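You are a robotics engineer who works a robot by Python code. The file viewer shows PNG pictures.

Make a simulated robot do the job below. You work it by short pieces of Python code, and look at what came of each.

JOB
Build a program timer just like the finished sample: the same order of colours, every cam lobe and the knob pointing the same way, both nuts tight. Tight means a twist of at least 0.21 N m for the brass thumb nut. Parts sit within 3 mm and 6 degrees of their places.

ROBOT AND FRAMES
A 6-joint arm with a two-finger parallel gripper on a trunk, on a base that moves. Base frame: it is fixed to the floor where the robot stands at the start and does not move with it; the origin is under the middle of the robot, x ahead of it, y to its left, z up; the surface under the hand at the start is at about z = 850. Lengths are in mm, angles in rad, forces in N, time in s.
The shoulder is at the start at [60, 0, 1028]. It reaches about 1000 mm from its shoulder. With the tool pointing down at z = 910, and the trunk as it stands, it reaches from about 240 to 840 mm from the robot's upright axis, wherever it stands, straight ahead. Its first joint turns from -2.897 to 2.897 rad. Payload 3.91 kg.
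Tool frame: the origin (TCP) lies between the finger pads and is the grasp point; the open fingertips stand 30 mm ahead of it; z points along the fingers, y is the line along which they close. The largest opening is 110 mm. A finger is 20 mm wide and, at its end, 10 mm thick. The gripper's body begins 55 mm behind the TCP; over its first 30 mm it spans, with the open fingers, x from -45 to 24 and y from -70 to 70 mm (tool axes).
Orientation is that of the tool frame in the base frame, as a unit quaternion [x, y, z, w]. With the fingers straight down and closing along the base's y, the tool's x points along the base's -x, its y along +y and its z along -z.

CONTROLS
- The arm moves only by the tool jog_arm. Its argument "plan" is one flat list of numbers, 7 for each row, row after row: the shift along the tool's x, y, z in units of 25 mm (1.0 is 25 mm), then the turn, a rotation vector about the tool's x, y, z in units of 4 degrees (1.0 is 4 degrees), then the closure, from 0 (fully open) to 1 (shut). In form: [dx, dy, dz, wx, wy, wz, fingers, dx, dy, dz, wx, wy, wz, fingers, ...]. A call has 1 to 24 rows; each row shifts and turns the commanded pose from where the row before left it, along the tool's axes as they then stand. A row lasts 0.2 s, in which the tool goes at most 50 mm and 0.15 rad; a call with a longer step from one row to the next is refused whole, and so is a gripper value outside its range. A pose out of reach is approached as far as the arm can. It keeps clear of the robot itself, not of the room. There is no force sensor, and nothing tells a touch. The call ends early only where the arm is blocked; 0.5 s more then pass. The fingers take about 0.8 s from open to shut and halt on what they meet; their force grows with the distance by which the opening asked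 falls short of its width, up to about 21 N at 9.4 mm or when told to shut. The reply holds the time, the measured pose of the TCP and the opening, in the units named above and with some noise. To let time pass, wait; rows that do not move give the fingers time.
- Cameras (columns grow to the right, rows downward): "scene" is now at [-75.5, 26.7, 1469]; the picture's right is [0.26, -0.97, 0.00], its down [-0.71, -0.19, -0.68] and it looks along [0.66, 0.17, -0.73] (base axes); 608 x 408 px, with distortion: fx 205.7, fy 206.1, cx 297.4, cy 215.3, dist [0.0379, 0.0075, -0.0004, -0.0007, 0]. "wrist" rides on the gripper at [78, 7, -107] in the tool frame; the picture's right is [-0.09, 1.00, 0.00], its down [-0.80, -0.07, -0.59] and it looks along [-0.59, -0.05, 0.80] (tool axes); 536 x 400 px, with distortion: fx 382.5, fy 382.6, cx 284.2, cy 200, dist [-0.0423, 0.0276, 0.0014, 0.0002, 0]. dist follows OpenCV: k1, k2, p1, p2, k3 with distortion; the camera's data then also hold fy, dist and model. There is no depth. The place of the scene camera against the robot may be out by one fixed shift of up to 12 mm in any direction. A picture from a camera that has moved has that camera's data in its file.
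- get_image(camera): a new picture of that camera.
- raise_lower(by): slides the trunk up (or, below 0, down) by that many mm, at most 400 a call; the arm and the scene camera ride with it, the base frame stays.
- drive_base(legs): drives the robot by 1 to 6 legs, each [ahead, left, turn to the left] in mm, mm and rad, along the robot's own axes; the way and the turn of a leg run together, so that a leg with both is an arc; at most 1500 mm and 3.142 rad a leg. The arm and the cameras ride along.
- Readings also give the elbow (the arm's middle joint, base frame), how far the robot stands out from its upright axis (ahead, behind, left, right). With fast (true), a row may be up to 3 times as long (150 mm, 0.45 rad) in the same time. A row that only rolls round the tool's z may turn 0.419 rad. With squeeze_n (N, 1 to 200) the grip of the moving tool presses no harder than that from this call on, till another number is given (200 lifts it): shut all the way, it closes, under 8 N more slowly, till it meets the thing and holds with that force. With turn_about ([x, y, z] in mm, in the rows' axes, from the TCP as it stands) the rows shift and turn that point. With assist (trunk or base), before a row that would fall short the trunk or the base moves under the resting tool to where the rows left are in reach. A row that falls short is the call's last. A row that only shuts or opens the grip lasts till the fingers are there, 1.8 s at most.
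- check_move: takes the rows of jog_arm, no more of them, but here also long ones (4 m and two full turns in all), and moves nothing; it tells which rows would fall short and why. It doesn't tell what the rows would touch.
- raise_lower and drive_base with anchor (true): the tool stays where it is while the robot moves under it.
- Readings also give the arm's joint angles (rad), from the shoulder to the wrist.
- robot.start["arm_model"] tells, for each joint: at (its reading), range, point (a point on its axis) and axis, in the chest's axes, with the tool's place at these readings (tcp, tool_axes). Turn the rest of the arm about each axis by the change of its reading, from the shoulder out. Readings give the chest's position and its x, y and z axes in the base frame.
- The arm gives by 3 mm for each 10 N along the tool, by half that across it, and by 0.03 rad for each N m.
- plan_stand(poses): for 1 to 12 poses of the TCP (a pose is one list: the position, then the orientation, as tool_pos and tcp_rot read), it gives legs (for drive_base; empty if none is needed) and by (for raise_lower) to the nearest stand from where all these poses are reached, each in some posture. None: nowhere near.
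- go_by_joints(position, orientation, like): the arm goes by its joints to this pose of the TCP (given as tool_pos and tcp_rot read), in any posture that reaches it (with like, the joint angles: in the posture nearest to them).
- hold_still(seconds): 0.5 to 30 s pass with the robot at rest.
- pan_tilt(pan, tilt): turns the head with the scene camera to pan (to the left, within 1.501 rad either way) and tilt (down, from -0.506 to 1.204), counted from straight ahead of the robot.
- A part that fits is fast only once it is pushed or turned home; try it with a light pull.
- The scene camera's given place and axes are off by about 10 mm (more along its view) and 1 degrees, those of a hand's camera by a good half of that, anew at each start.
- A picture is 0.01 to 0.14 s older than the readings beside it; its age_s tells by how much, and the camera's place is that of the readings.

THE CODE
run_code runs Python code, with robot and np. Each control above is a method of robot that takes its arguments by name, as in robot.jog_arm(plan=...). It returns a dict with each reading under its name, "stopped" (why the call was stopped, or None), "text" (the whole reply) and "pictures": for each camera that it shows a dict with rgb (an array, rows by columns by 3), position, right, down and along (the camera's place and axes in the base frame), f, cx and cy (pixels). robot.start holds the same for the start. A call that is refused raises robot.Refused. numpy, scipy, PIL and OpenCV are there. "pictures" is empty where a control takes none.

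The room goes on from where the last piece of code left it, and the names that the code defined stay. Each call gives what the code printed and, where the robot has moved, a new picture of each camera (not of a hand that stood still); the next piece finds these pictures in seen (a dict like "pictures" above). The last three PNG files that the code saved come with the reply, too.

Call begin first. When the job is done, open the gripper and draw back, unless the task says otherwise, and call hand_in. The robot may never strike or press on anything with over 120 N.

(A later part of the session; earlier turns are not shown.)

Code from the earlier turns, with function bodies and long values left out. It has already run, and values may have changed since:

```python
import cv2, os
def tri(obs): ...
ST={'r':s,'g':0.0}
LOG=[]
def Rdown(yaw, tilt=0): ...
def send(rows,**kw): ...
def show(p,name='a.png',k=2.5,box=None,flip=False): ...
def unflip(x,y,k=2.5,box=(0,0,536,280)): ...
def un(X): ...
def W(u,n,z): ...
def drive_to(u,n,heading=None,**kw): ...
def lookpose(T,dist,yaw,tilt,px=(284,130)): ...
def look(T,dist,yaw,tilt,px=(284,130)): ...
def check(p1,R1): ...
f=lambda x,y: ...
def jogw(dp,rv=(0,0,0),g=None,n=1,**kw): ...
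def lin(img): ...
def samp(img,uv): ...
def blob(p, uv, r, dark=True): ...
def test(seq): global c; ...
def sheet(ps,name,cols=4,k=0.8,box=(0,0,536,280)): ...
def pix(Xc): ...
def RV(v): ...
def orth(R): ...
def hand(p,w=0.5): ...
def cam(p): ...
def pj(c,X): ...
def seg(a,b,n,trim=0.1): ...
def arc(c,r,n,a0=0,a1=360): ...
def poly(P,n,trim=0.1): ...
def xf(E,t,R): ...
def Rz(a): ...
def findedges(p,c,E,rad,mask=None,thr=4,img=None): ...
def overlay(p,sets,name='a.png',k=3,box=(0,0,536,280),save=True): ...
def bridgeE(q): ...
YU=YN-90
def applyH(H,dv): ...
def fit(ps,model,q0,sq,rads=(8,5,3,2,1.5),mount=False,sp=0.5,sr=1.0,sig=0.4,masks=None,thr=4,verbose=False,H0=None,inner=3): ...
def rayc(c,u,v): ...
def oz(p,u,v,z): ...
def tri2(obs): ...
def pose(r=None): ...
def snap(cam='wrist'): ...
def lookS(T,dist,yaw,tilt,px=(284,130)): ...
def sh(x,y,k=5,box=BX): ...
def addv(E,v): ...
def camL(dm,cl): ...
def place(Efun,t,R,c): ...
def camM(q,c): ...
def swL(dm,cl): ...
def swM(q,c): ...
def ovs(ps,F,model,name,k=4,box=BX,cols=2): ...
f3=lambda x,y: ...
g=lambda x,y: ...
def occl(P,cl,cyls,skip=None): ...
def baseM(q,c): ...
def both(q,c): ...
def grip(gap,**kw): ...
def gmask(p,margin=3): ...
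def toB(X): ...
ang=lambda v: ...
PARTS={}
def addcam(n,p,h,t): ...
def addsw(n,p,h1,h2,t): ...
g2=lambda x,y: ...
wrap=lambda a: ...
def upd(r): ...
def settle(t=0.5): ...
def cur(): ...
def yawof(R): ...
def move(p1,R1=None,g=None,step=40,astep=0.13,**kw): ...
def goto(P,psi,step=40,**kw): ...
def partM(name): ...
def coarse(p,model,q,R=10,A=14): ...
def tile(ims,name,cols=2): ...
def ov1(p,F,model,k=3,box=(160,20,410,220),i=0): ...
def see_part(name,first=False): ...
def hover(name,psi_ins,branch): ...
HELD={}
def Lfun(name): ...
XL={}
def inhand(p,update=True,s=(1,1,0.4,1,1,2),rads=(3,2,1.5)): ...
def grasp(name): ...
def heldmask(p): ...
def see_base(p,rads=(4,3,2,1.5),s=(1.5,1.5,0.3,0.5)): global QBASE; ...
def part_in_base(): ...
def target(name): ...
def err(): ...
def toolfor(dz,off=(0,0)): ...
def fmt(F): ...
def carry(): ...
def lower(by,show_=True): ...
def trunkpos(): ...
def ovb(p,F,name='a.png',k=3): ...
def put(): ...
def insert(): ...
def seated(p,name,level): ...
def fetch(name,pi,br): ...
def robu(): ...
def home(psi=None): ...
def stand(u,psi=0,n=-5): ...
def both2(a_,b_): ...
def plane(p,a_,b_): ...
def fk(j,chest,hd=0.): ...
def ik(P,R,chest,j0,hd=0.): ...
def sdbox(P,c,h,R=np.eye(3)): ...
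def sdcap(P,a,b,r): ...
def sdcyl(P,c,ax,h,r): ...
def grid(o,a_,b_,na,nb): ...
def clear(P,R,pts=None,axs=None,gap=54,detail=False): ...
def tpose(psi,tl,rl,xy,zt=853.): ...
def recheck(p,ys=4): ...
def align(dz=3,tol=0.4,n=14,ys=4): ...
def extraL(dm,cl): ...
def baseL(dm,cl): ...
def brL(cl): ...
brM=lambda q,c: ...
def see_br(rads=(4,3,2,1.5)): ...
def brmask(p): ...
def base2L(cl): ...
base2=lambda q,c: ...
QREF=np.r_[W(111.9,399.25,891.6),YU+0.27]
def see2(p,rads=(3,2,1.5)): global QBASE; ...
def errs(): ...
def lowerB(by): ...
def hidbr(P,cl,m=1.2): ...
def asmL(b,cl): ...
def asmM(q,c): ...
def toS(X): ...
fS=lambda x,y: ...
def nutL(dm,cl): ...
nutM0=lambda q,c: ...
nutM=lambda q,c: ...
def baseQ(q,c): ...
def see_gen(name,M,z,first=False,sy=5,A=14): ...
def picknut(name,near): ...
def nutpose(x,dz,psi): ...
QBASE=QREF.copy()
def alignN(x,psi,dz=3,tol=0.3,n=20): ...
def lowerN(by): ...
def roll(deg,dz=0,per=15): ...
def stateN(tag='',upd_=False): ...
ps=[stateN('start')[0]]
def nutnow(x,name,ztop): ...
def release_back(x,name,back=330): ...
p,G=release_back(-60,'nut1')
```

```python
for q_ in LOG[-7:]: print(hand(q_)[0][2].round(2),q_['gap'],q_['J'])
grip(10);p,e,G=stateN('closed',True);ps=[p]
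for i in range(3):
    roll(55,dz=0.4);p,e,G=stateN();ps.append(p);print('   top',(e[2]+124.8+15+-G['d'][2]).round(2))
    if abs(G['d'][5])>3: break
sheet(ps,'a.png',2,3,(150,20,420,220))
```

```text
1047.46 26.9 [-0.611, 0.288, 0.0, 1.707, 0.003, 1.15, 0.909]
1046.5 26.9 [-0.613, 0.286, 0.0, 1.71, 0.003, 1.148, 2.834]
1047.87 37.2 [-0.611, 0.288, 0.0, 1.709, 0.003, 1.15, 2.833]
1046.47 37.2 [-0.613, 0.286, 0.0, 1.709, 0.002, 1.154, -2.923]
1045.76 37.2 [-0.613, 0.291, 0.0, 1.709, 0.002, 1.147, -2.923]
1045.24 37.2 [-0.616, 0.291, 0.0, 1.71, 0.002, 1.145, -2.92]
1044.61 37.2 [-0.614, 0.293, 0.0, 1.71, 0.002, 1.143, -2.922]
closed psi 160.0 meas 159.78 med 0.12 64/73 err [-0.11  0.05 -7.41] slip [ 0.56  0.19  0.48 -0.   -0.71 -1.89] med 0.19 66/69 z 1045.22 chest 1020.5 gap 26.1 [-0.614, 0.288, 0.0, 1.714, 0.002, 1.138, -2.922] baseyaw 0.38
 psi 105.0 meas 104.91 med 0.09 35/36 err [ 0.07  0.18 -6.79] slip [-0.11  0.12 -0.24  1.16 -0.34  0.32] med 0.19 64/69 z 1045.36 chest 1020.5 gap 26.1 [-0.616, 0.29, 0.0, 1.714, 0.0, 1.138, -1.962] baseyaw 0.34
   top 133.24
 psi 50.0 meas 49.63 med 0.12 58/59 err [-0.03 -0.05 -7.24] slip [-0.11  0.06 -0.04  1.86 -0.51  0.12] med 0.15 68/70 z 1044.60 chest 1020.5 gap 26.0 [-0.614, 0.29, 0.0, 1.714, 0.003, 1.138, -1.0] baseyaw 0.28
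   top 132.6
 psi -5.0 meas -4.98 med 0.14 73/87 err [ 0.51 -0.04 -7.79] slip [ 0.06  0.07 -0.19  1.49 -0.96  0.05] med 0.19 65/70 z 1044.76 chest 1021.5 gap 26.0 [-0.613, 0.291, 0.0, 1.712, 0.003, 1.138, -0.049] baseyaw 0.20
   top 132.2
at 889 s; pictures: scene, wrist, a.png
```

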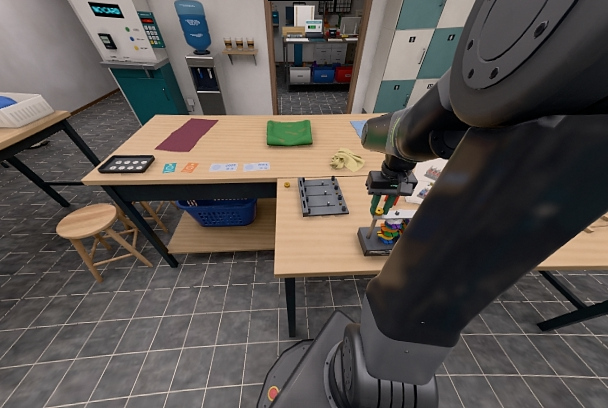

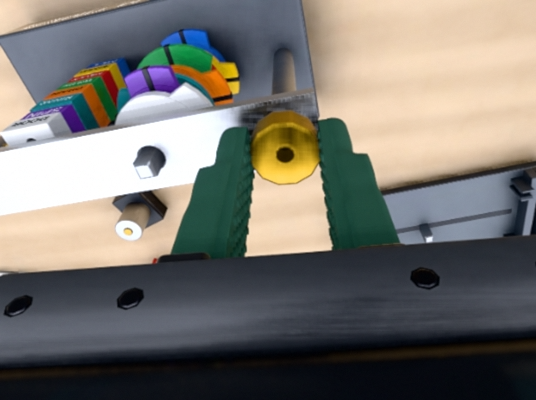

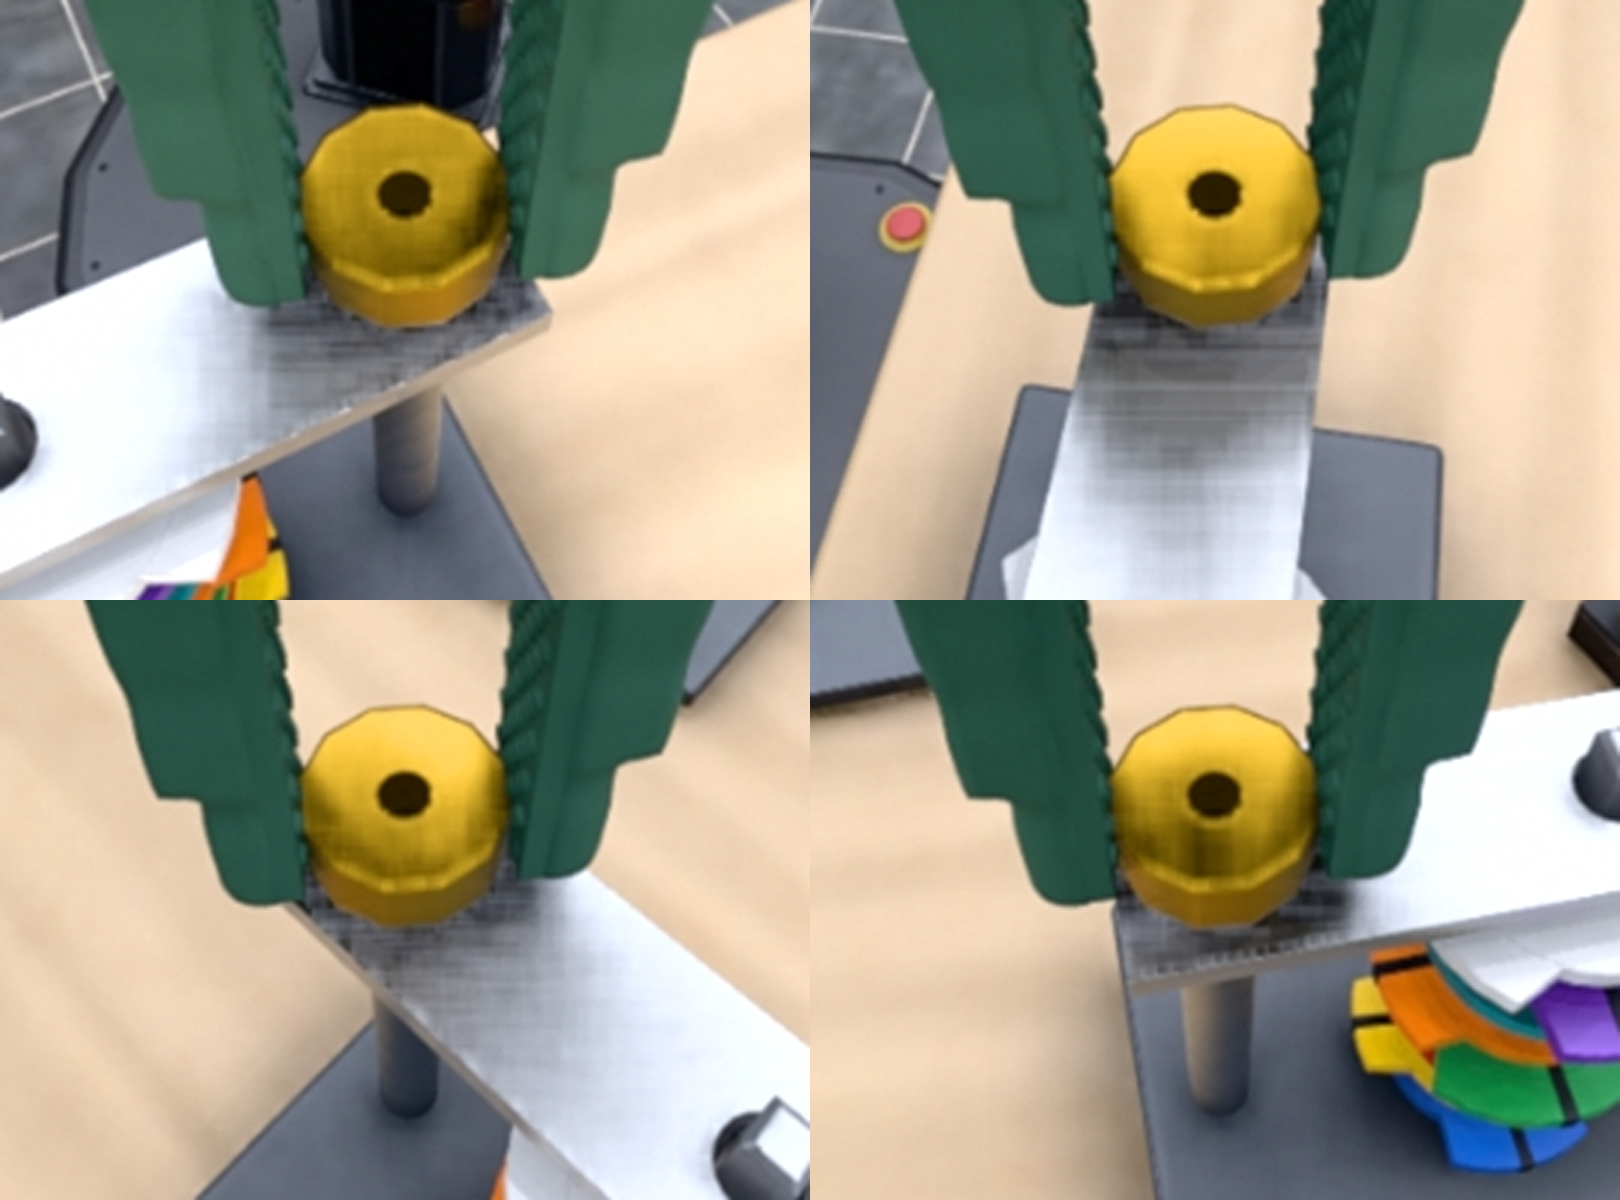

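```python
for i in range(3):
    roll(55,dz=0.2);p,e,G=stateN()
    if abs(G['d'][5])>3: break
p,G=release_back(-60,'nut1',160-ST['psi'])
```

```text
psi -60.0 meas -60.03 med 0.14 63/67 err [ 0.11  0.   -8.67] slip [ 0.48  0.11 -0.37 -0.1  -1.07 -1.72] med 0.23 62/68 z 1044.31 chest 1021.5 gap 25.8 [-0.613, 0.291, 0.0, 1.714, 0.003, 1.136, 0.913] baseyaw 0.24
 psi -115.0 meas -115.04 med 0.12 72/75 err [-0.34 -0.25 -8.47] slip [ 0.32  0.07 -0.65  0.64  0.33 -3.63] med 0.23 60/69 z 1044.44 chest 1021.5 gap 25.5 [-0.614, 0.291, 0.0, 1.714, 0.002, 1.138, 1.876] baseyaw 0.36
nut [-60.34   0.11 131.73] rel [ 0.05 -0.33 19.26] flat off -4.3 med 0.40 65/85 base med 0.09 59/68 1.876
nut [-60.14   0.04 131.64] rel [-0.07  0.07 20.07] flat off -11.4 med 0.20 86/90 base med 0.12 66/74 -2.918
nut [-60.02   0.06 131.76] rel [ 0.33 -0.75 20.07] flat off 0.1 med 0.34 81/90 base med 0.15 54/62 -2.723
nut [-60.06   0.15 131.69] rel [-0.25 -0.22 19.74] flat off 0.2 med 0.33 78/90 base med 0.40 44/67 -2.723
at 900 s; pictures: scene, wrist
```

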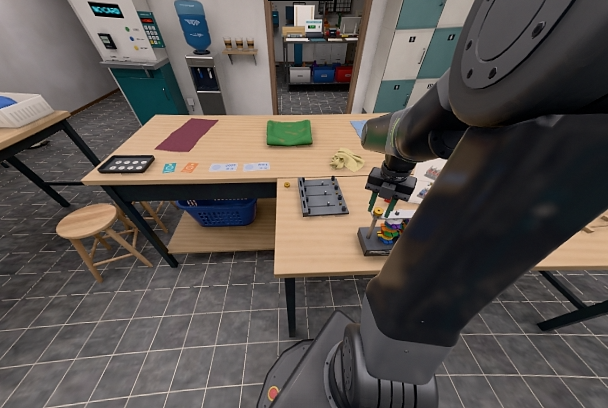

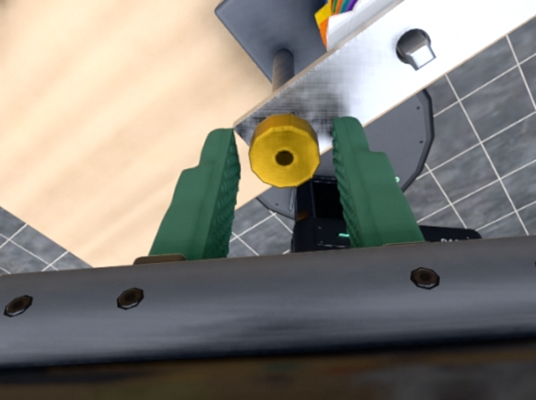

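```python
def stroke(x,name,total=300,part=60,lim=4):
    grip(10);p,e,G=stateN('closed',True);done=0;prev=0
    while done<total-1e-6:
        roll(part,dz=part/360);done+=part;p,e,G=stateN()
        if G['d'][5]>lim: print('LAG');return False
    return True
ok=stroke(-60,'nut1')
if ok: p,G=release_back(-60,'nut1',300)
```

```text
closed psi 148.6 meas 148.31 med 0.31 54/65 err [-0.31  0.14 -8.11] slip [-0.22  0.3   0.21 -1.18  0.37 -0.19] med 0.28 60/70 z 1044.22 chest 1020.4 gap 26.4 [-0.614, 0.293, 0.0, 1.712, 0.002, 1.14, -2.723] baseyaw 0.17
 psi 88.6 meas 88.31 med 0.12 38/38 err [-0.01  0.27 -7.56] slip [ 0.01  0.1  -0.23 -0.11 -1.4   0.09] med 0.19 67/70 z 1043.88 chest 1020.4 gap 26.4 [-0.614, 0.293, 0.0, 1.716, 0.0, 1.136, -1.672] baseyaw 0.36
 psi 28.6 meas 28.20 med 0.08 69/78 err [ 0.23  0.07 -8.47] slip [ 0.01  0.09 -0.02 -0.79 -2.12 -0.5 ] med 0.18 70/70 z 1042.66 chest 1020.4 gap 26.3 [-0.613, 0.295, 0.0, 1.712, 0.003, 1.141, -0.625] baseyaw 0.30
 psi -31.4 meas -31.67 med 0.12 52/60 err [ 0.56  0.51 -7.8 ] slip [ 1.67  0.2  -0.56 -0.71 -1.14 -3.41] med 0.31 63/68 z 1043.81 chest 1020.4 gap 25.4 [-0.614, 0.295, 0.0, 1.714, 0.003, 1.136, 0.419] baseyaw 0.17
 psi -91.4 meas -91.42 med 0.20 48/61 err [ 0.77  0.03 -8.49] slip [ 1.69  0.12 -0.6  -0.27 -1.14 -3.77] med 0.22 67/68 z 1042.78 chest 1020.4 gap 25.4 [-0.614, 0.297, 0.0, 1.712, 0.002, 1.138, 1.463] baseyaw 0.15
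 psi -151.4 meas -151.51 med 0.22 51/62 err [ 0.1  -1.08 -8.37] slip [ 1.21  0.02  0.31  1.4  -0.13 -4.63] med 0.24 65/68 z 1043.03 chest 1020.4 gap 25.4 [-0.614, 0.295, 0.0, 1.716, 0.0, 1.138, 2.513] baseyaw 0.43
nut [-59.94   0.18 130.85] rel [-0.11 -0.06 21.15] flat off -4.9 med 0.19 80/85 base med 0.14 45/59 2.513
nut [-60.25   0.22 131.22] rel [-0.4   0.27 20.55] flat off -6.3 med 0.39 74/85 base med 0.19 42/54 -2.723
nut [-60.02   0.18 131.46] rel [ 0.   -0.07 19.75] flat off -0.0 med 0.45 75/90 base med 0.20 51/60 -2.62
at 916 s; pictures: scene, wrist
```

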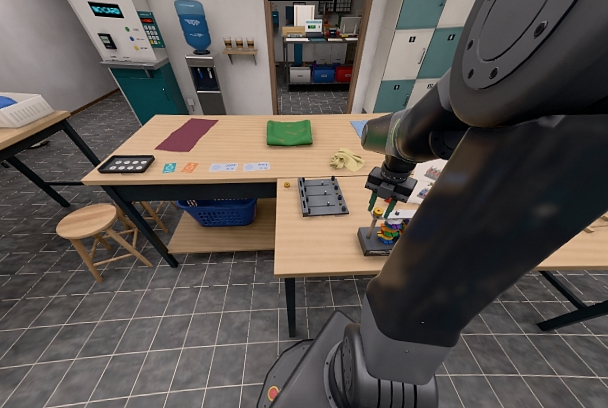

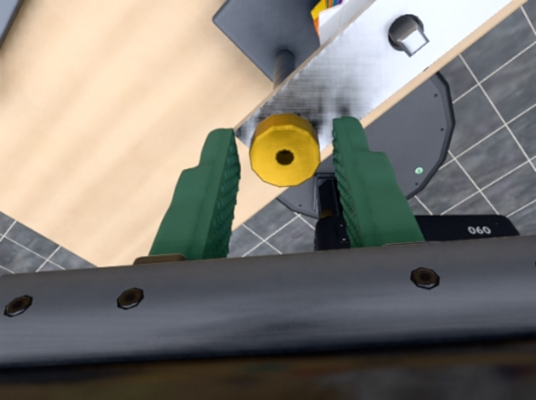

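```python
L_=[q_ for q_ in LOG[-19:] ]
ims=[]
for q_ in L_:
    im=cv2.resize(np.ascontiguousarray(q_['rgb'][110:192,244:326][::-1,::-1]),None,fx=4.3,fy=4.3,interpolation=cv2.INTER_CUBIC)
    cv2.putText(im,'%d %.0f g%.1f'%(q_['id'],-np.degrees(q_['J'][-1])-7.3,q_['gap']),(5,20),0,0.7,(255,255,255),2);ims.append(im)
tile(ims,'a.png',5)
```

```text
at 916 s; pictures: a.png
```

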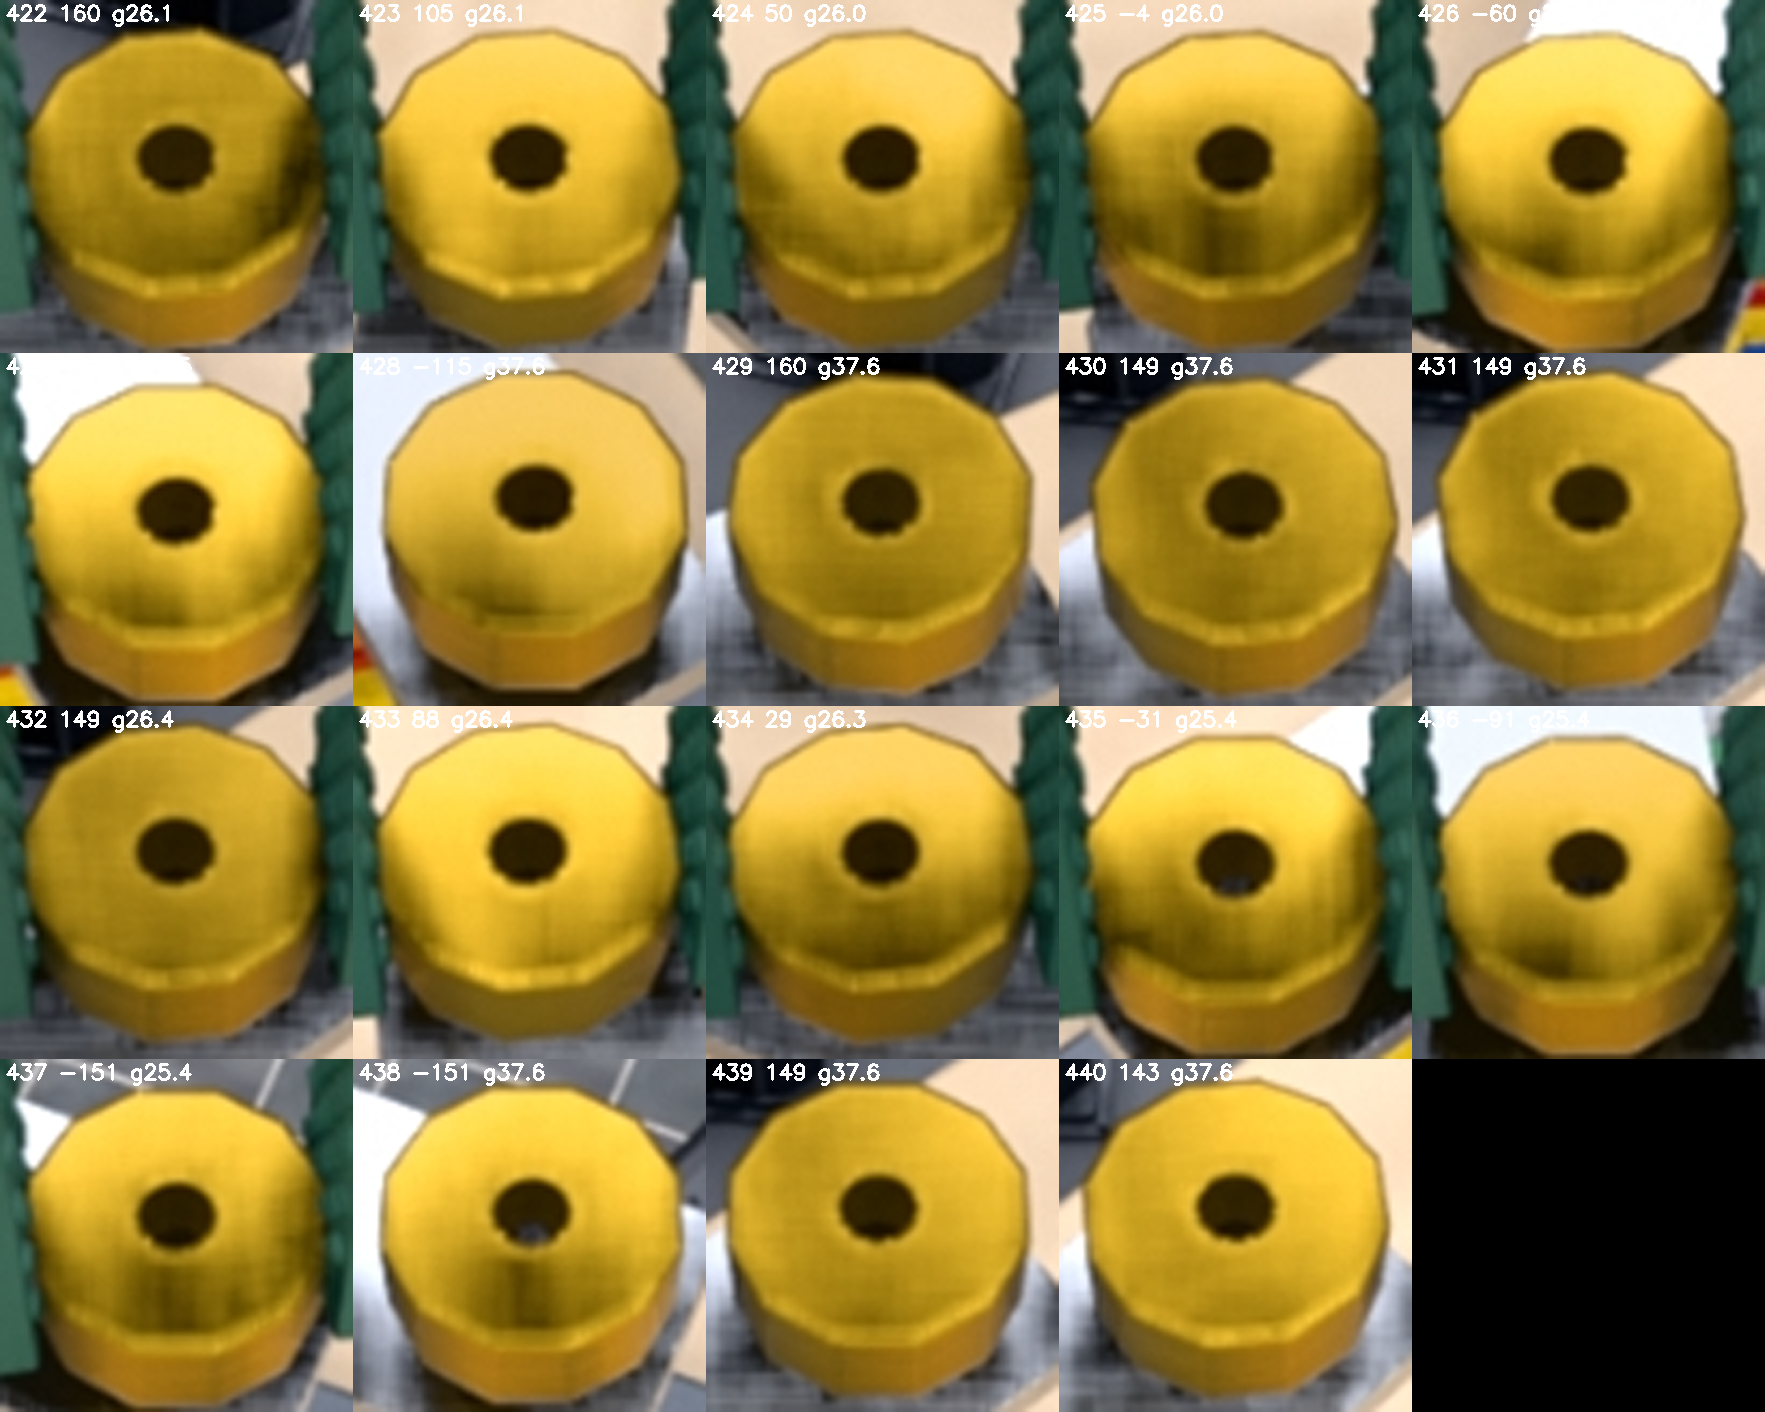

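```python
def nutangle(p):
    best=None;R0=HELD['R'].copy();L=XL[HELD['name']]
    for a_ in(-10,0,10):
        M=lambda q,c:place(L,q[:3],R0@Rz(q[3]),c)
        F=fit([p],M,np.r_[HELD['t'],a_],[1,.7,.5,8],rads=(3,2,1.5),sp=1e-3,sr=1e-3,H0=[(np.zeros(3),np.eye(3))])
        sc=np.mean(np.minimum(np.abs(np.concatenate(F['res'])),1)**2)
        if best is None or sc<best[0]: best=(sc,F)
    F=best[1];return (F['q'][3]+15)%30-15,F['q'][:3],best[0]
def stateS(tag=''):
    p=settle();F=see_base(p,s=(.6,.6,.3,.3));a_,t,sc=nutangle(p);hp,hR=ST['H'];top=toB(hp+hR@t)
    lag=yawof(hand(p)[1])-ST['psi'];jl=-np.degrees(p['J'][-1])-np.degrees(p['J'][0])-np.degrees(np.array(p['J'][4])*np.cos(p['J'][5]))-ST['psi']
    print(tag,'psi %.1f'%ST['psi'],'nut lag %.1f'%a_,'sc %.2f'%sc,'t',t.round(1),'top',top.round(2),'gap',p['gap'],'yaw lag %.2f vis %.2f j %.2f'%(lag,yawof(hR)-(QBASE[3]-QREF[3])-ST['psi'],jl),'baseyaw %.2f'%(QBASE[3]-YU),fmt(F));return p,a_,t
def stroke(name,total,part=40,lim=5):
    grip(10);p=settle();see_base(p,s=(.6,.6,.3,.3));inhand(p,s=(1,1,.4,.1,.1,6),rads=(4,3,2,1.5));done=0;prev=0
    while done<total-1e-6:
        d_=min(part,total-done);roll(d_,dz=d_/360);done+=d_;p,a_,t=stateS();HELD['t']=t.copy()
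        if (a_-prev+15)%30-15>lim: print('LAG');HELD['R']=HELD['R']@Rz(a_);return False
        prev=a_
    HELD['R']=HELD['R']@Rz(a_);return True
ok=stroke('nut1',300)
if ok: p,G=release_back(-60,'nut1',300)
```

```text
psi 102.2 nut lag 0.6 sc 0.15 t [ 0.5  0.2 19.7] top [-59.61  -0.16 131.99] gap 27.4 yaw lag -0.60 vis -0.65 j 42.22 baseyaw 0.31 med 0.09 36/38
 psi 62.2 nut lag 0.7 sc 0.19 t [ 0.8  0.2 19.4] top [-59.4   -0.53 132.4 ] gap 27.4 yaw lag -0.10 vis -0.24 j 42.56 baseyaw 0.41 med 0.10 42/45
 psi 22.2 nut lag 0.9 sc 0.20 t [ 0.9  0.2 19.2] top [-59.78  -0.47 131.49] gap 27.4 yaw lag -0.02 vis 0.03 j 42.70 baseyaw 0.23 med 0.12 74/81
 psi -17.8 nut lag 1.1 sc 0.11 t [ 1.1  0.2 18.9] top [-60.58  -0.87 132.24] gap 27.4 yaw lag -0.05 vis -0.00 j 42.71 baseyaw 0.22 med 0.17 74/83
 psi -57.8 nut lag 1.8 sc 0.18 t [ 1.2  0.3 18.8] top [-61.07  -0.27 131.77] gap 27.4 yaw lag -0.12 vis -0.03 j 42.69 baseyaw 0.18 med 0.19 61/69
 psi -97.8 nut lag 2.1 sc 0.14 t [ 1.2  0.2 18.9] top [-61.43   0.27 132.34] gap 27.4 yaw lag -0.21 vis -0.19 j 42.58 baseyaw 0.25 med 0.14 60/62
 psi -137.8 nut lag 1.1 sc 0.15 t [ 0.9  0.2 19.6] top [-60.64   1.02 132.17] gap 27.4 yaw lag -0.33 vis -0.55 j 42.33 baseyaw 0.49 med 0.21 37/44
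 psi -157.8 nut lag 1.0 sc 0.10 t [ 0.5  0.2 20.4] top [-60.08   0.33 130.48] gap 27.4 yaw lag -0.23 vis -0.32 j 42.50 baseyaw 0.36 med 0.32 59/67
nut [-59.95   0.04 129.65] rel [-0.63  0.01 21.76] flat off 0.8 med 0.22 83/90 base med 0.25 58/62 2.62
nut [-60.04   0.05 130.03] rel [-0.19  0.48 21.5 ] flat off 0.8 med 0.39 81/90 base med 0.18 58/61 -2.609
nut [-60.07   0.12 130.23] rel [ 0.18  0.45 21.11] flat off 1.8 med 0.33 79/90 base med 0.21 58/62 -2.609
nut [-60.12   0.11 130.22] rel [ 0.17 -0.42 20.61] flat off -1.7 med 0.42 75/85 base med 0.14 54/61 -2.646
nut [-60.12   0.08 130.43] rel [ 0.26  0.09 20.29] flat off -0.4 med 0.39 74/90 base med 0.19 55/60 -2.62
at 936 s; pictures: scene, wrist
```

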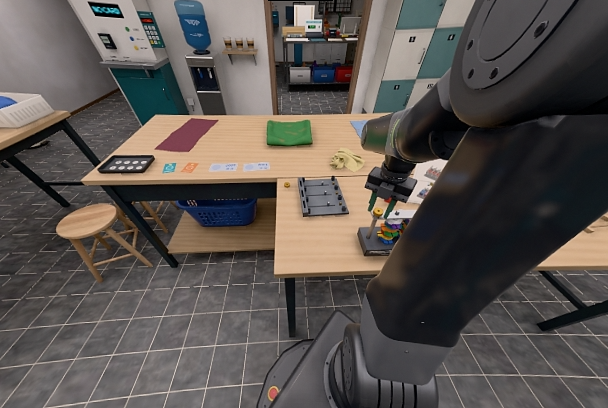

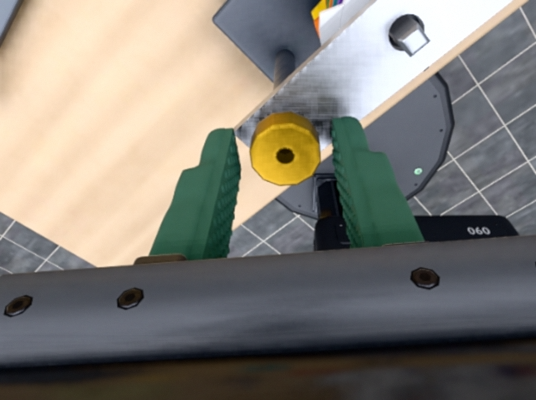

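```python
def stateS(tag=''):
    p=settle();F=see_base(p,s=(.6,.6,.3,.3));a_,t,sc=nutangle(p);hp,hR=ST['H']
    J=np.degrees(p['J']);jl=-J[-1]-J[0]-J[4]*np.cos(p['J'][5])-ST['psi']
    print(tag,'psi %.1f'%ST['psi'],'nut lag %.1f'%a_,'sc %.2f'%sc,'gap',p['gap'],'yawlag %.2f j %.2f J6 %.2f'%(yawof(hand(p)[1])-ST['psi'],jl,-J[-1]-ST['psi']),'z %.1f'%hand(p)[0][2],'baseyaw %.2f'%(QBASE[3]-YU));return p,a_,t
ok=stroke('nut1',310,part=10,lim=3)
```

```text
psi 132.4 nut lag 7.1 sc 0.16 gap 25.3 yawlag -0.26 j 42.56 J6 7.51 z 1041.9 baseyaw 0.33
LAG
at 939 s; pictures: scene, wrist
```

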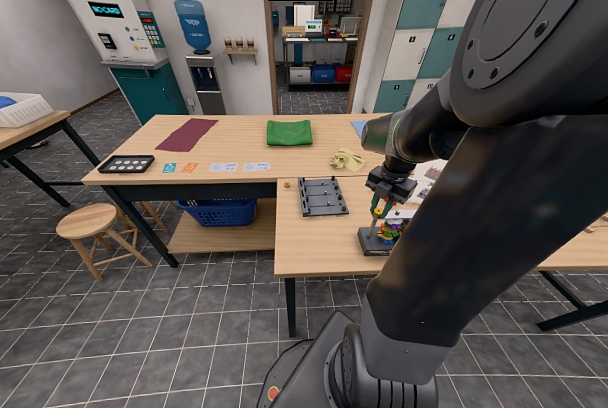

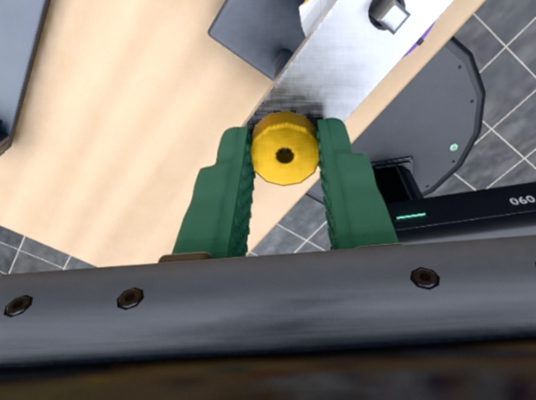

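```python
def steps(total,part=10,nlag=2):
    done=0;prev=0;cnt=0
    while done<total-1e-6:
        d_=min(part,total-done);roll(d_,dz=d_/360);done+=d_;p,a_,t=stateS();HELD['t']=t.copy()
        cnt=cnt+1 if (a_-prev+15)%30-15>0.45*part else 0;prev=a_
        if cnt>=nlag: print('LAG');break
    HELD['R']=HELD['R']@Rz(a_);return cnt<nlag
ok=steps(300)
```

```text
psi 122.4 nut lag 4.7 sc 0.18 gap 25.3 yawlag -0.20 j 42.53 J6 7.48 z 1042.3 baseyaw 0.21
 psi 112.4 nut lag -3.1 sc 0.19 gap 25.3 yawlag -0.25 j 42.53 J6 7.40 z 1042.3 baseyaw 0.20
 psi 102.4 nut lag -2.1 sc 0.17 gap 25.3 yawlag 0.05 j 42.85 J6 7.72 z 1042.1 baseyaw 0.30
 psi 92.4 nut lag 0.7 sc 0.18 gap 25.3 yawlag -0.13 j 42.53 J6 7.29 z 1042.6 baseyaw 0.30
 psi 82.4 nut lag 0.4 sc 0.17 gap 25.3 yawlag -0.10 j 42.62 J6 7.38 z 1042.0 baseyaw 0.36
 psi 72.4 nut lag 0.8 sc 0.18 gap 25.3 yawlag 0.17 j 42.82 J6 7.58 z 1042.0 baseyaw 0.57
 psi 62.4 nut lag 0.6 sc 0.17 gap 25.3 yawlag -0.20 j 42.45 J6 7.21 z 1042.0 baseyaw 0.36
 psi 52.4 nut lag 2.5 sc 0.18 gap 25.3 yawlag -0.09 j 42.66 J6 7.41 z 1042.5 baseyaw 0.33
 psi 42.4 nut lag 2.7 sc 0.19 gap 25.3 yawlag -0.07 j 42.68 J6 7.38 z 1042.0 baseyaw 0.21
 psi 32.4 nut lag 0.4 sc 0.14 gap 25.3 yawlag 0.04 j 42.69 J6 7.59 z 1042.0 baseyaw 0.15
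 psi 22.4 nut lag 1.1 sc 0.22 gap 25.3 yawlag -0.19 j 42.49 J6 7.39 z 1042.0 baseyaw 0.21
 psi 12.4 nut lag -2.1 sc 0.15 gap 25.3 yawlag -0.11 j 42.61 J6 7.48 z 1042.4 baseyaw 0.18
 psi 2.4 nut lag -4.9 sc 0.15 gap 25.3 yawlag 0.10 j 42.92 J6 7.62 z 1042.2 baseyaw 0.14
 psi -7.6 nut lag 1.3 sc 0.16 gap 25.3 yawlag -0.15 j 42.55 J6 7.42 z 1042.1 baseyaw 0.23
 psi -17.6 nut lag 1.3 sc 0.08 gap 25.3 yawlag 0.14 j 42.93 J6 7.68 z 1041.8 baseyaw 0.17
 psi -27.6 nut lag 1.1 sc 0.08 gap 25.3 yawlag -0.12 j 42.61 J6 7.37 z 1042.4 baseyaw 0.11
 psi -37.6 nut lag 1.3 sc 0.09 gap 25.3 yawlag 0.15 j 42.82 J6 7.57 z 1042.2 baseyaw 0.15
 psi -47.6 nut lag 1.0 sc 0.10 gap 25.3 yawlag -0.26 j 42.50 J6 7.20 z 1041.8 baseyaw 0.17
 psi -57.6 nut lag 2.4 sc 0.11 gap 25.3 yawlag 0.10 j 42.71 J6 7.58 z 1041.9 baseyaw 0.25
 psi -67.6 nut lag 1.8 sc 0.15 gap 25.3 yawlag -0.22 j 42.56 J6 7.32 z 1042.1 baseyaw 0.26
 psi -77.6 nut lag 2.1 sc 0.09 gap 25.3 yawlag -0.08 j 42.65 J6 7.52 z 1042.5 baseyaw 0.22
 psi -87.6 nut lag 1.3 sc 0.09 gap 25.3 yawlag 0.12 j 42.80 J6 7.67 z 1042.6 baseyaw 0.18
 psi -97.6 nut lag 2.4 sc 0.09 gap 25.3 yawlag -0.19 j 42.52 J6 7.47 z 1042.1 baseyaw 0.25
 psi -107.6 nut lag 1.1 sc 0.07 gap 25.3 yawlag 0.12 j 42.83 J6 7.79 z 1042.5 baseyaw 0.33
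 psi -117.6 nut lag 0.5 sc 0.08 gap 25.3 yawlag -0.16 j 42.52 J6 7.47 z 1042.0 baseyaw 0.36
 psi -127.6 nut lag 0.5 sc 0.11 gap 25.3 yawlag -0.10 j 42.67 J6 7.67 z 1041.6 baseyaw 0.34
 psi -137.6 nut lag -0.6 sc 0.18 gap 25.3 yawlag -0.14 j 42.59 J6 7.59 z 1041.9 baseyaw 0.45
 psi -147.6 nut lag -0.8 sc 0.14 gap 25.3 yawlag -0.15 j 42.73 J6 7.62 z 1042.0 baseyaw 0.37
 psi -157.6 nut lag -0.1 sc 0.11 gap 25.3 yawlag -0.05 j 42.70 J6 7.59 z 1041.9 baseyaw 0.36
 psi -167.6 nut lag 1.7 sc 0.09 gap 25.3 yawlag -0.19 j 42.62 J6 7.51 z 1041.7 baseyaw 0.30
at 970 s; pictures: scene, wrist
```

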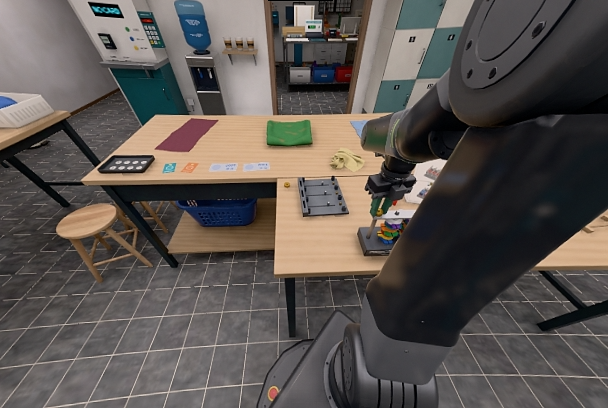

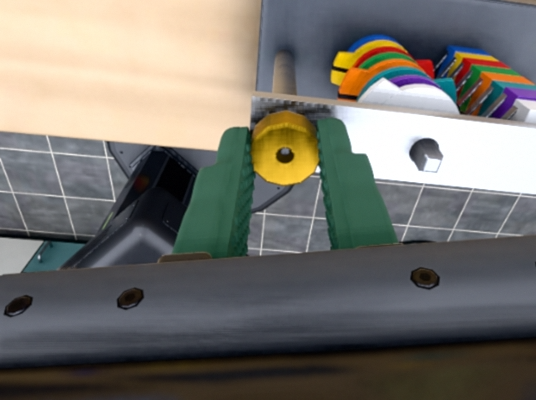

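```python
p,G=release_back(-60,'nut1',320);tile([ov1(p,G,nutM,4)],'a.png',1)
```

```text
nut [-60.08  -0.14 128.95] rel [-0.31 -0.91 21.58] flat off 7.2 med 0.26 84/90 base med 0.25 69/78 2.793
nut [-60.16   0.06 129.45] rel [ 0.2   0.09 22.1 ] flat off -12.7 med 0.29 82/90 base med 0.13 64/69 -2.791
nut [-60.02   0.24 129.85] rel [-0.18 -0.25 20.68] flat off -0.4 med 0.43 74/90 base med 0.18 53/59 -2.569
at 976 s; pictures: scene, wrist, a.png
```

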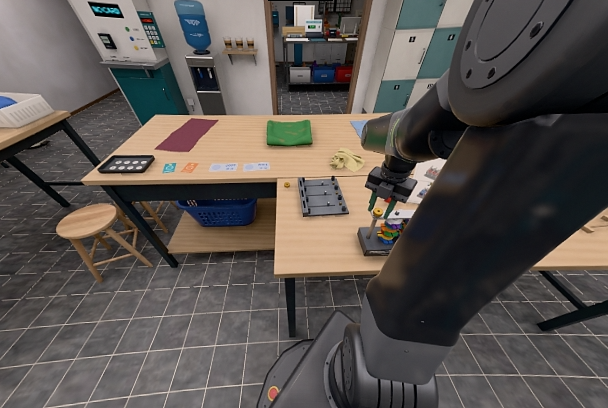

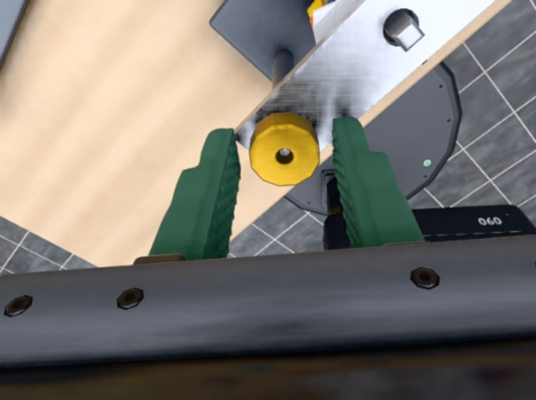

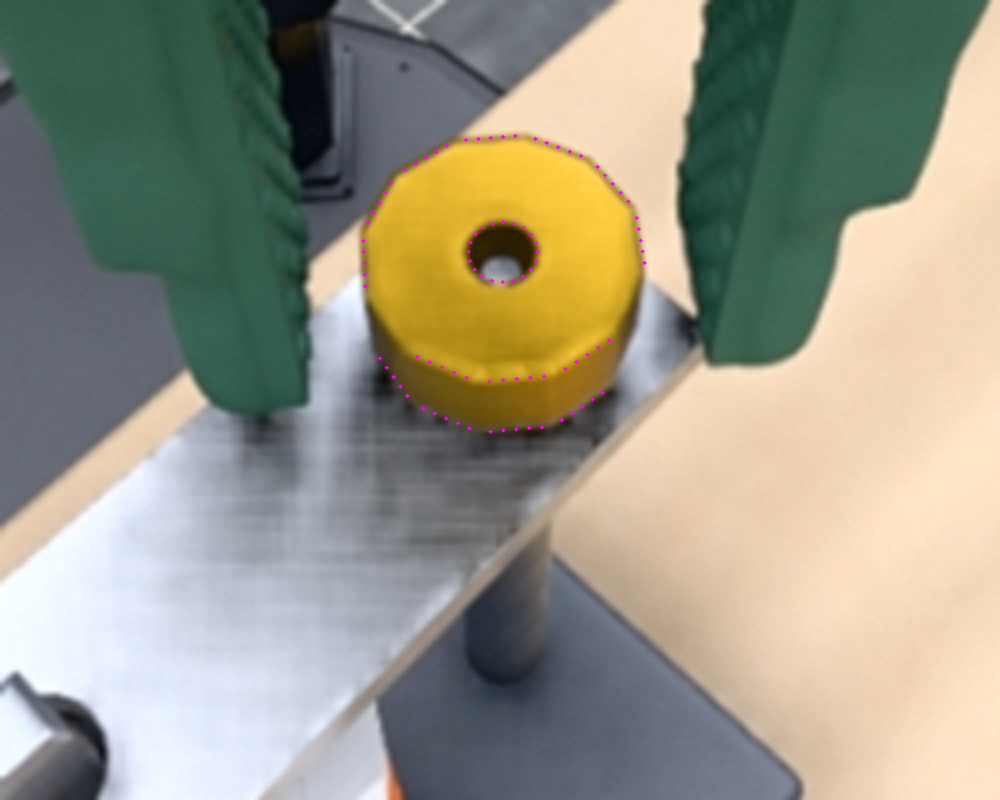

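```python
import inspect
grip(10);p=settle();see_base(p,s=(.6,.6,.3,.3));G=inhand(p,s=(1,1,.4,.1,.1,6),rads=(4,3,2,1.5));print(G['d'],p['gap'])
p,a_,t=stateS()
ok=steps(100,10)
print(ok)
```

```text
[ 0.354  0.273  0.083  0.033  0.014 -1.232] 25.9
 psi 139.7 nut lag -0.6 sc 0.27 gap 25.9 yawlag -0.16 j 42.53 J6 7.48 z 1042.5 baseyaw 0.31
 psi 129.7 nut lag 0.0 sc 0.18 gap 25.9 yawlag 0.08 j 42.80 J6 7.80 z 1042.5 baseyaw 0.23
 psi 119.7 nut lag -0.5 sc 0.18 gap 25.9 yawlag -0.16 j 42.60 J6 7.60 z 1042.5 baseyaw 0.16
 psi 109.7 nut lag 0.1 sc 0.17 gap 25.9 yawlag -0.11 j 42.62 J6 7.58 z 1041.8 baseyaw 0.19
 psi 99.7 nut lag 0.3 sc 0.15 gap 25.9 yawlag -0.07 j 42.71 J6 7.61 z 1042.2 baseyaw 0.33
 psi 89.7 nut lag 0.3 sc 0.15 gap 25.9 yawlag -0.00 j 42.59 J6 7.46 z 1041.9 baseyaw 0.47
 psi 79.7 nut lag -1.1 sc 0.14 gap 26.2 yawlag -0.02 j 42.68 J6 7.90 z 1042.0 baseyaw 0.56
 psi 69.7 nut lag -2.2 sc 0.17 gap 26.2 yawlag -0.02 j 42.70 J6 7.70 z 1041.8 baseyaw 0.61
 psi 59.7 nut lag -2.8 sc 0.21 gap 26.1 yawlag -0.14 j 42.60 J6 7.50 z 1041.9 baseyaw 0.40
 psi 49.7 nut lag -4.6 sc 0.21 gap 25.5 yawlag 0.03 j 42.69 J6 7.59 z 1041.8 baseyaw 0.28
 psi 39.7 nut lag -3.5 sc 0.25 gap 25.5 yawlag -0.04 j 42.72 J6 7.62 z 1041.9 baseyaw 0.24
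True
at 989 s; pictures: scene, wrist
```

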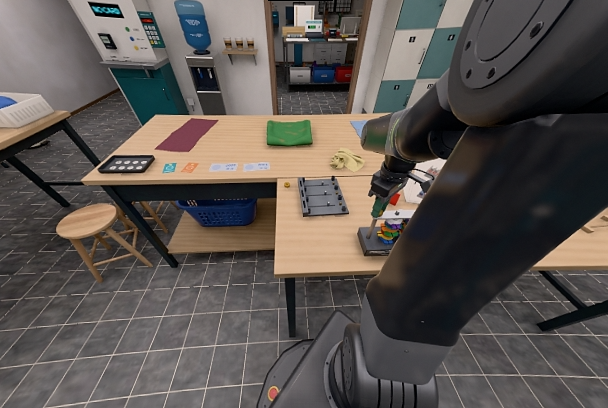

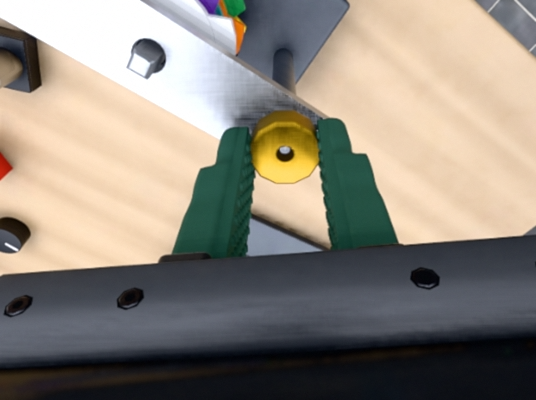

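```python
ok=steps(100,10)
print(ok, toB(ST['H'][0]+ST['H'][1]@HELD['t']))
if ok:
    ok=steps(100,10)
    print(ok, toB(ST['H'][0]+ST['H'][1]@HELD['t']))
```

```text
psi 29.7 nut lag 0.4 sc 0.20 gap 25.5 yawlag -0.22 j 42.48 J6 7.48 z 1041.6 baseyaw 0.21
 psi 19.7 nut lag -0.1 sc 0.23 gap 25.5 yawlag -0.25 j 42.56 J6 7.51 z 1041.7 baseyaw 0.23
 psi 9.7 nut lag -1.6 sc 0.22 gap 25.5 yawlag -0.38 j 42.36 J6 7.36 z 1040.8 baseyaw 0.09
 psi -0.3 nut lag 2.4 sc 0.17 gap 25.5 yawlag -0.02 j 42.68 J6 7.68 z 1041.6 baseyaw 0.22
 psi -10.3 nut lag -1.7 sc 0.12 gap 25.5 yawlag 0.10 j 42.82 J6 7.71 z 1041.5 baseyaw 0.31
 psi -20.3 nut lag -1.4 sc 0.10 gap 25.5 yawlag -0.22 j 42.41 J6 7.28 z 1041.7 baseyaw 0.27
 psi -30.3 nut lag 1.3 sc 0.13 gap 25.5 yawlag -0.21 j 42.45 J6 7.32 z 1041.2 baseyaw 0.15
 psi -40.3 nut lag -1.2 sc 0.16 gap 25.5 yawlag 0.01 j 42.68 J6 7.57 z 1040.7 baseyaw 0.19
 psi -50.3 nut lag -1.2 sc 0.14 gap 25.5 yawlag -0.25 j 42.51 J6 7.38 z 1041.3 baseyaw 0.09
 psi -60.3 nut lag -1.4 sc 0.18 gap 25.4 yawlag -0.30 j 42.46 J6 7.46 z 1042.1 baseyaw 0.17
True [-61.237  -0.4   130.62 ]
 psi -70.3 nut lag -1.3 sc 0.16 gap 25.4 yawlag -0.15 j 42.61 J6 7.61 z 1042.0 baseyaw 0.21
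 psi -80.3 nut lag 2.7 sc 0.14 gap 25.4 yawlag -0.13 j 42.58 J6 7.58 z 1041.6 baseyaw 0.22
 psi -90.3 nut lag -1.9 sc 0.15 gap 25.4 yawlag -0.25 j 42.66 J6 7.61 z 1041.9 baseyaw 0.09
 psi -100.3 nut lag 1.1 sc 0.15 gap 25.4 yawlag -0.00 j 42.75 J6 7.70 z 1042.4 baseyaw 0.24
 psi -110.3 nut lag 1.1 sc 0.14 gap 25.4 yawlag -0.15 j 42.56 J6 7.67 z 1041.7 baseyaw 0.31
 psi -120.3 nut lag 0.1 sc 0.16 gap 25.4 yawlag 0.15 j 42.76 J6 7.88 z 1041.6 baseyaw 0.40
 psi -130.3 nut lag -0.4 sc 0.20 gap 25.4 yawlag 0.11 j 42.84 J6 7.79 z 1041.1 baseyaw 0.35
 psi -140.3 nut lag -1.5 sc 0.20 gap 25.4 yawlag 0.09 j 42.81 J6 7.71 z 1041.3 baseyaw 0.36
 psi -150.3 nut lag -1.5 sc 0.21 gap 25.4 yawlag 0.03 j 42.81 J6 7.68 z 1041.0 baseyaw 0.17
 psi -160.3 nut lag 2.8 sc 0.16 gap 25.4 yawlag 0.10 j 42.83 J6 8.00 z 1041.3 baseyaw 0.14
True [-59.987   0.149 128.638]
at 1010 s; pictures: scene, wrist
```

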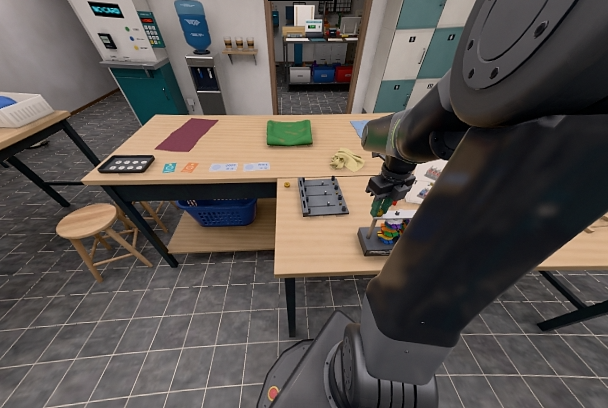

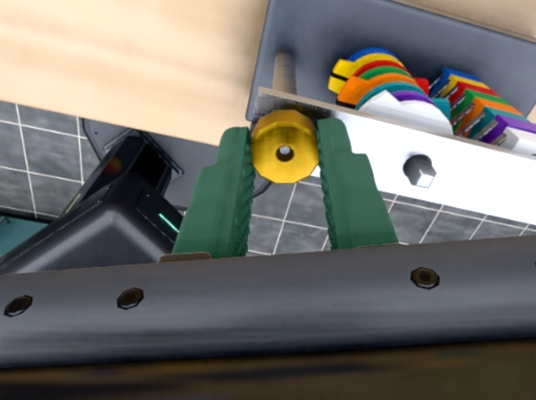

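```python
p,G=release_back(-60,'nut1',back=300)
tile([ov1(p,G,nutM)],'a.png',1)
```

```text
nut [-59.98   0.09 128.62] rel [ 0.63 -0.69 21.69] flat off -6.5 med 0.28 72/85 base med 0.21 59/67 2.658
nut [-59.9    0.23 129.54] rel [ 0.15 -0.03 21.55] flat off -6.5 med 0.31 79/85 base med 0.21 50/56 -2.576
nut [-59.74   0.19 130.02] rel [-0.31 -0.09 19.72] flat off 1.6 med 0.26 82/90 base med 0.16 42/48 -2.459
nut [-59.41   0.27 130.15] rel [ 0.09 -0.17 20.29] flat off -0.5 med 0.28 85/90 base med 0.14 48/50 -2.485
at 1017 s; pictures: scene, wrist, a.png
```

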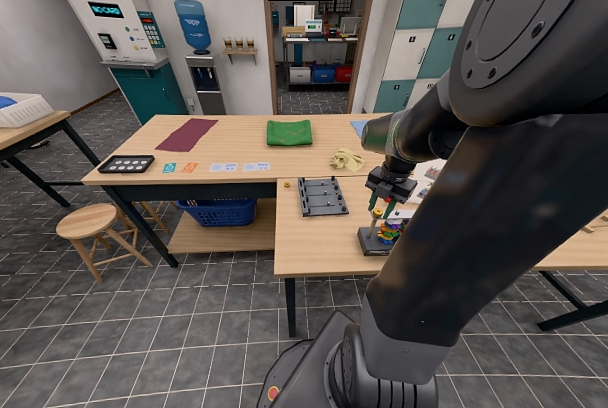

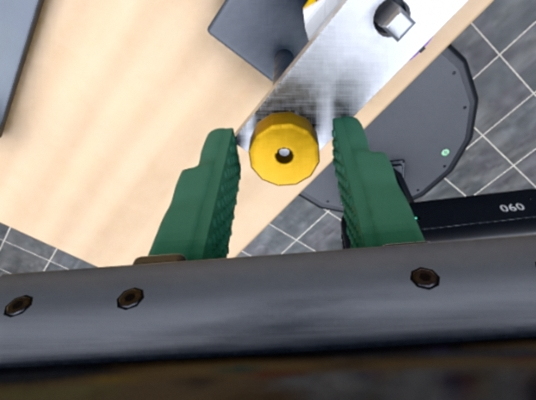

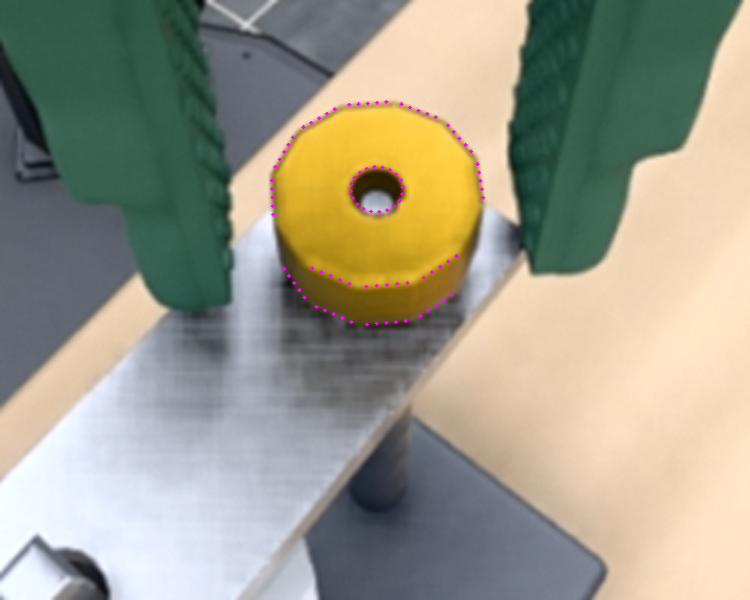

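```python
def regrip():
    grip(10);p=settle();see_base(p,s=(.6,.6,.3,.3));G=inhand(p,s=(1,1,.4,.1,.1,6),rads=(4,3,2,1.5));print(G['d'].round(2),p['gap'],HELD['t'])
regrip()
for k in range(3):
    ok=steps(100,10)
    print(ok, toB(ST['H'][0]+ST['H'][1]@HELD['t']))
    if not ok: break
```

```text
[-0.35  0.36 -0.39  0.03 -0.01 -0.43] 27.0 [-0.261  0.189 19.9  ]
 psi 124.7 nut lag 10.0 sc 0.15 gap 26.8 yawlag 0.16 j 42.83 J6 7.83 z 1041.1 baseyaw 0.07
 psi 114.7 nut lag -8.6 sc 0.19 gap 25.5 yawlag -0.26 j 42.51 J6 7.46 z 1041.6 baseyaw -0.08
LAG
False [-59.26   -0.094 130.227]
at 1020 s; pictures: scene, wrist
```

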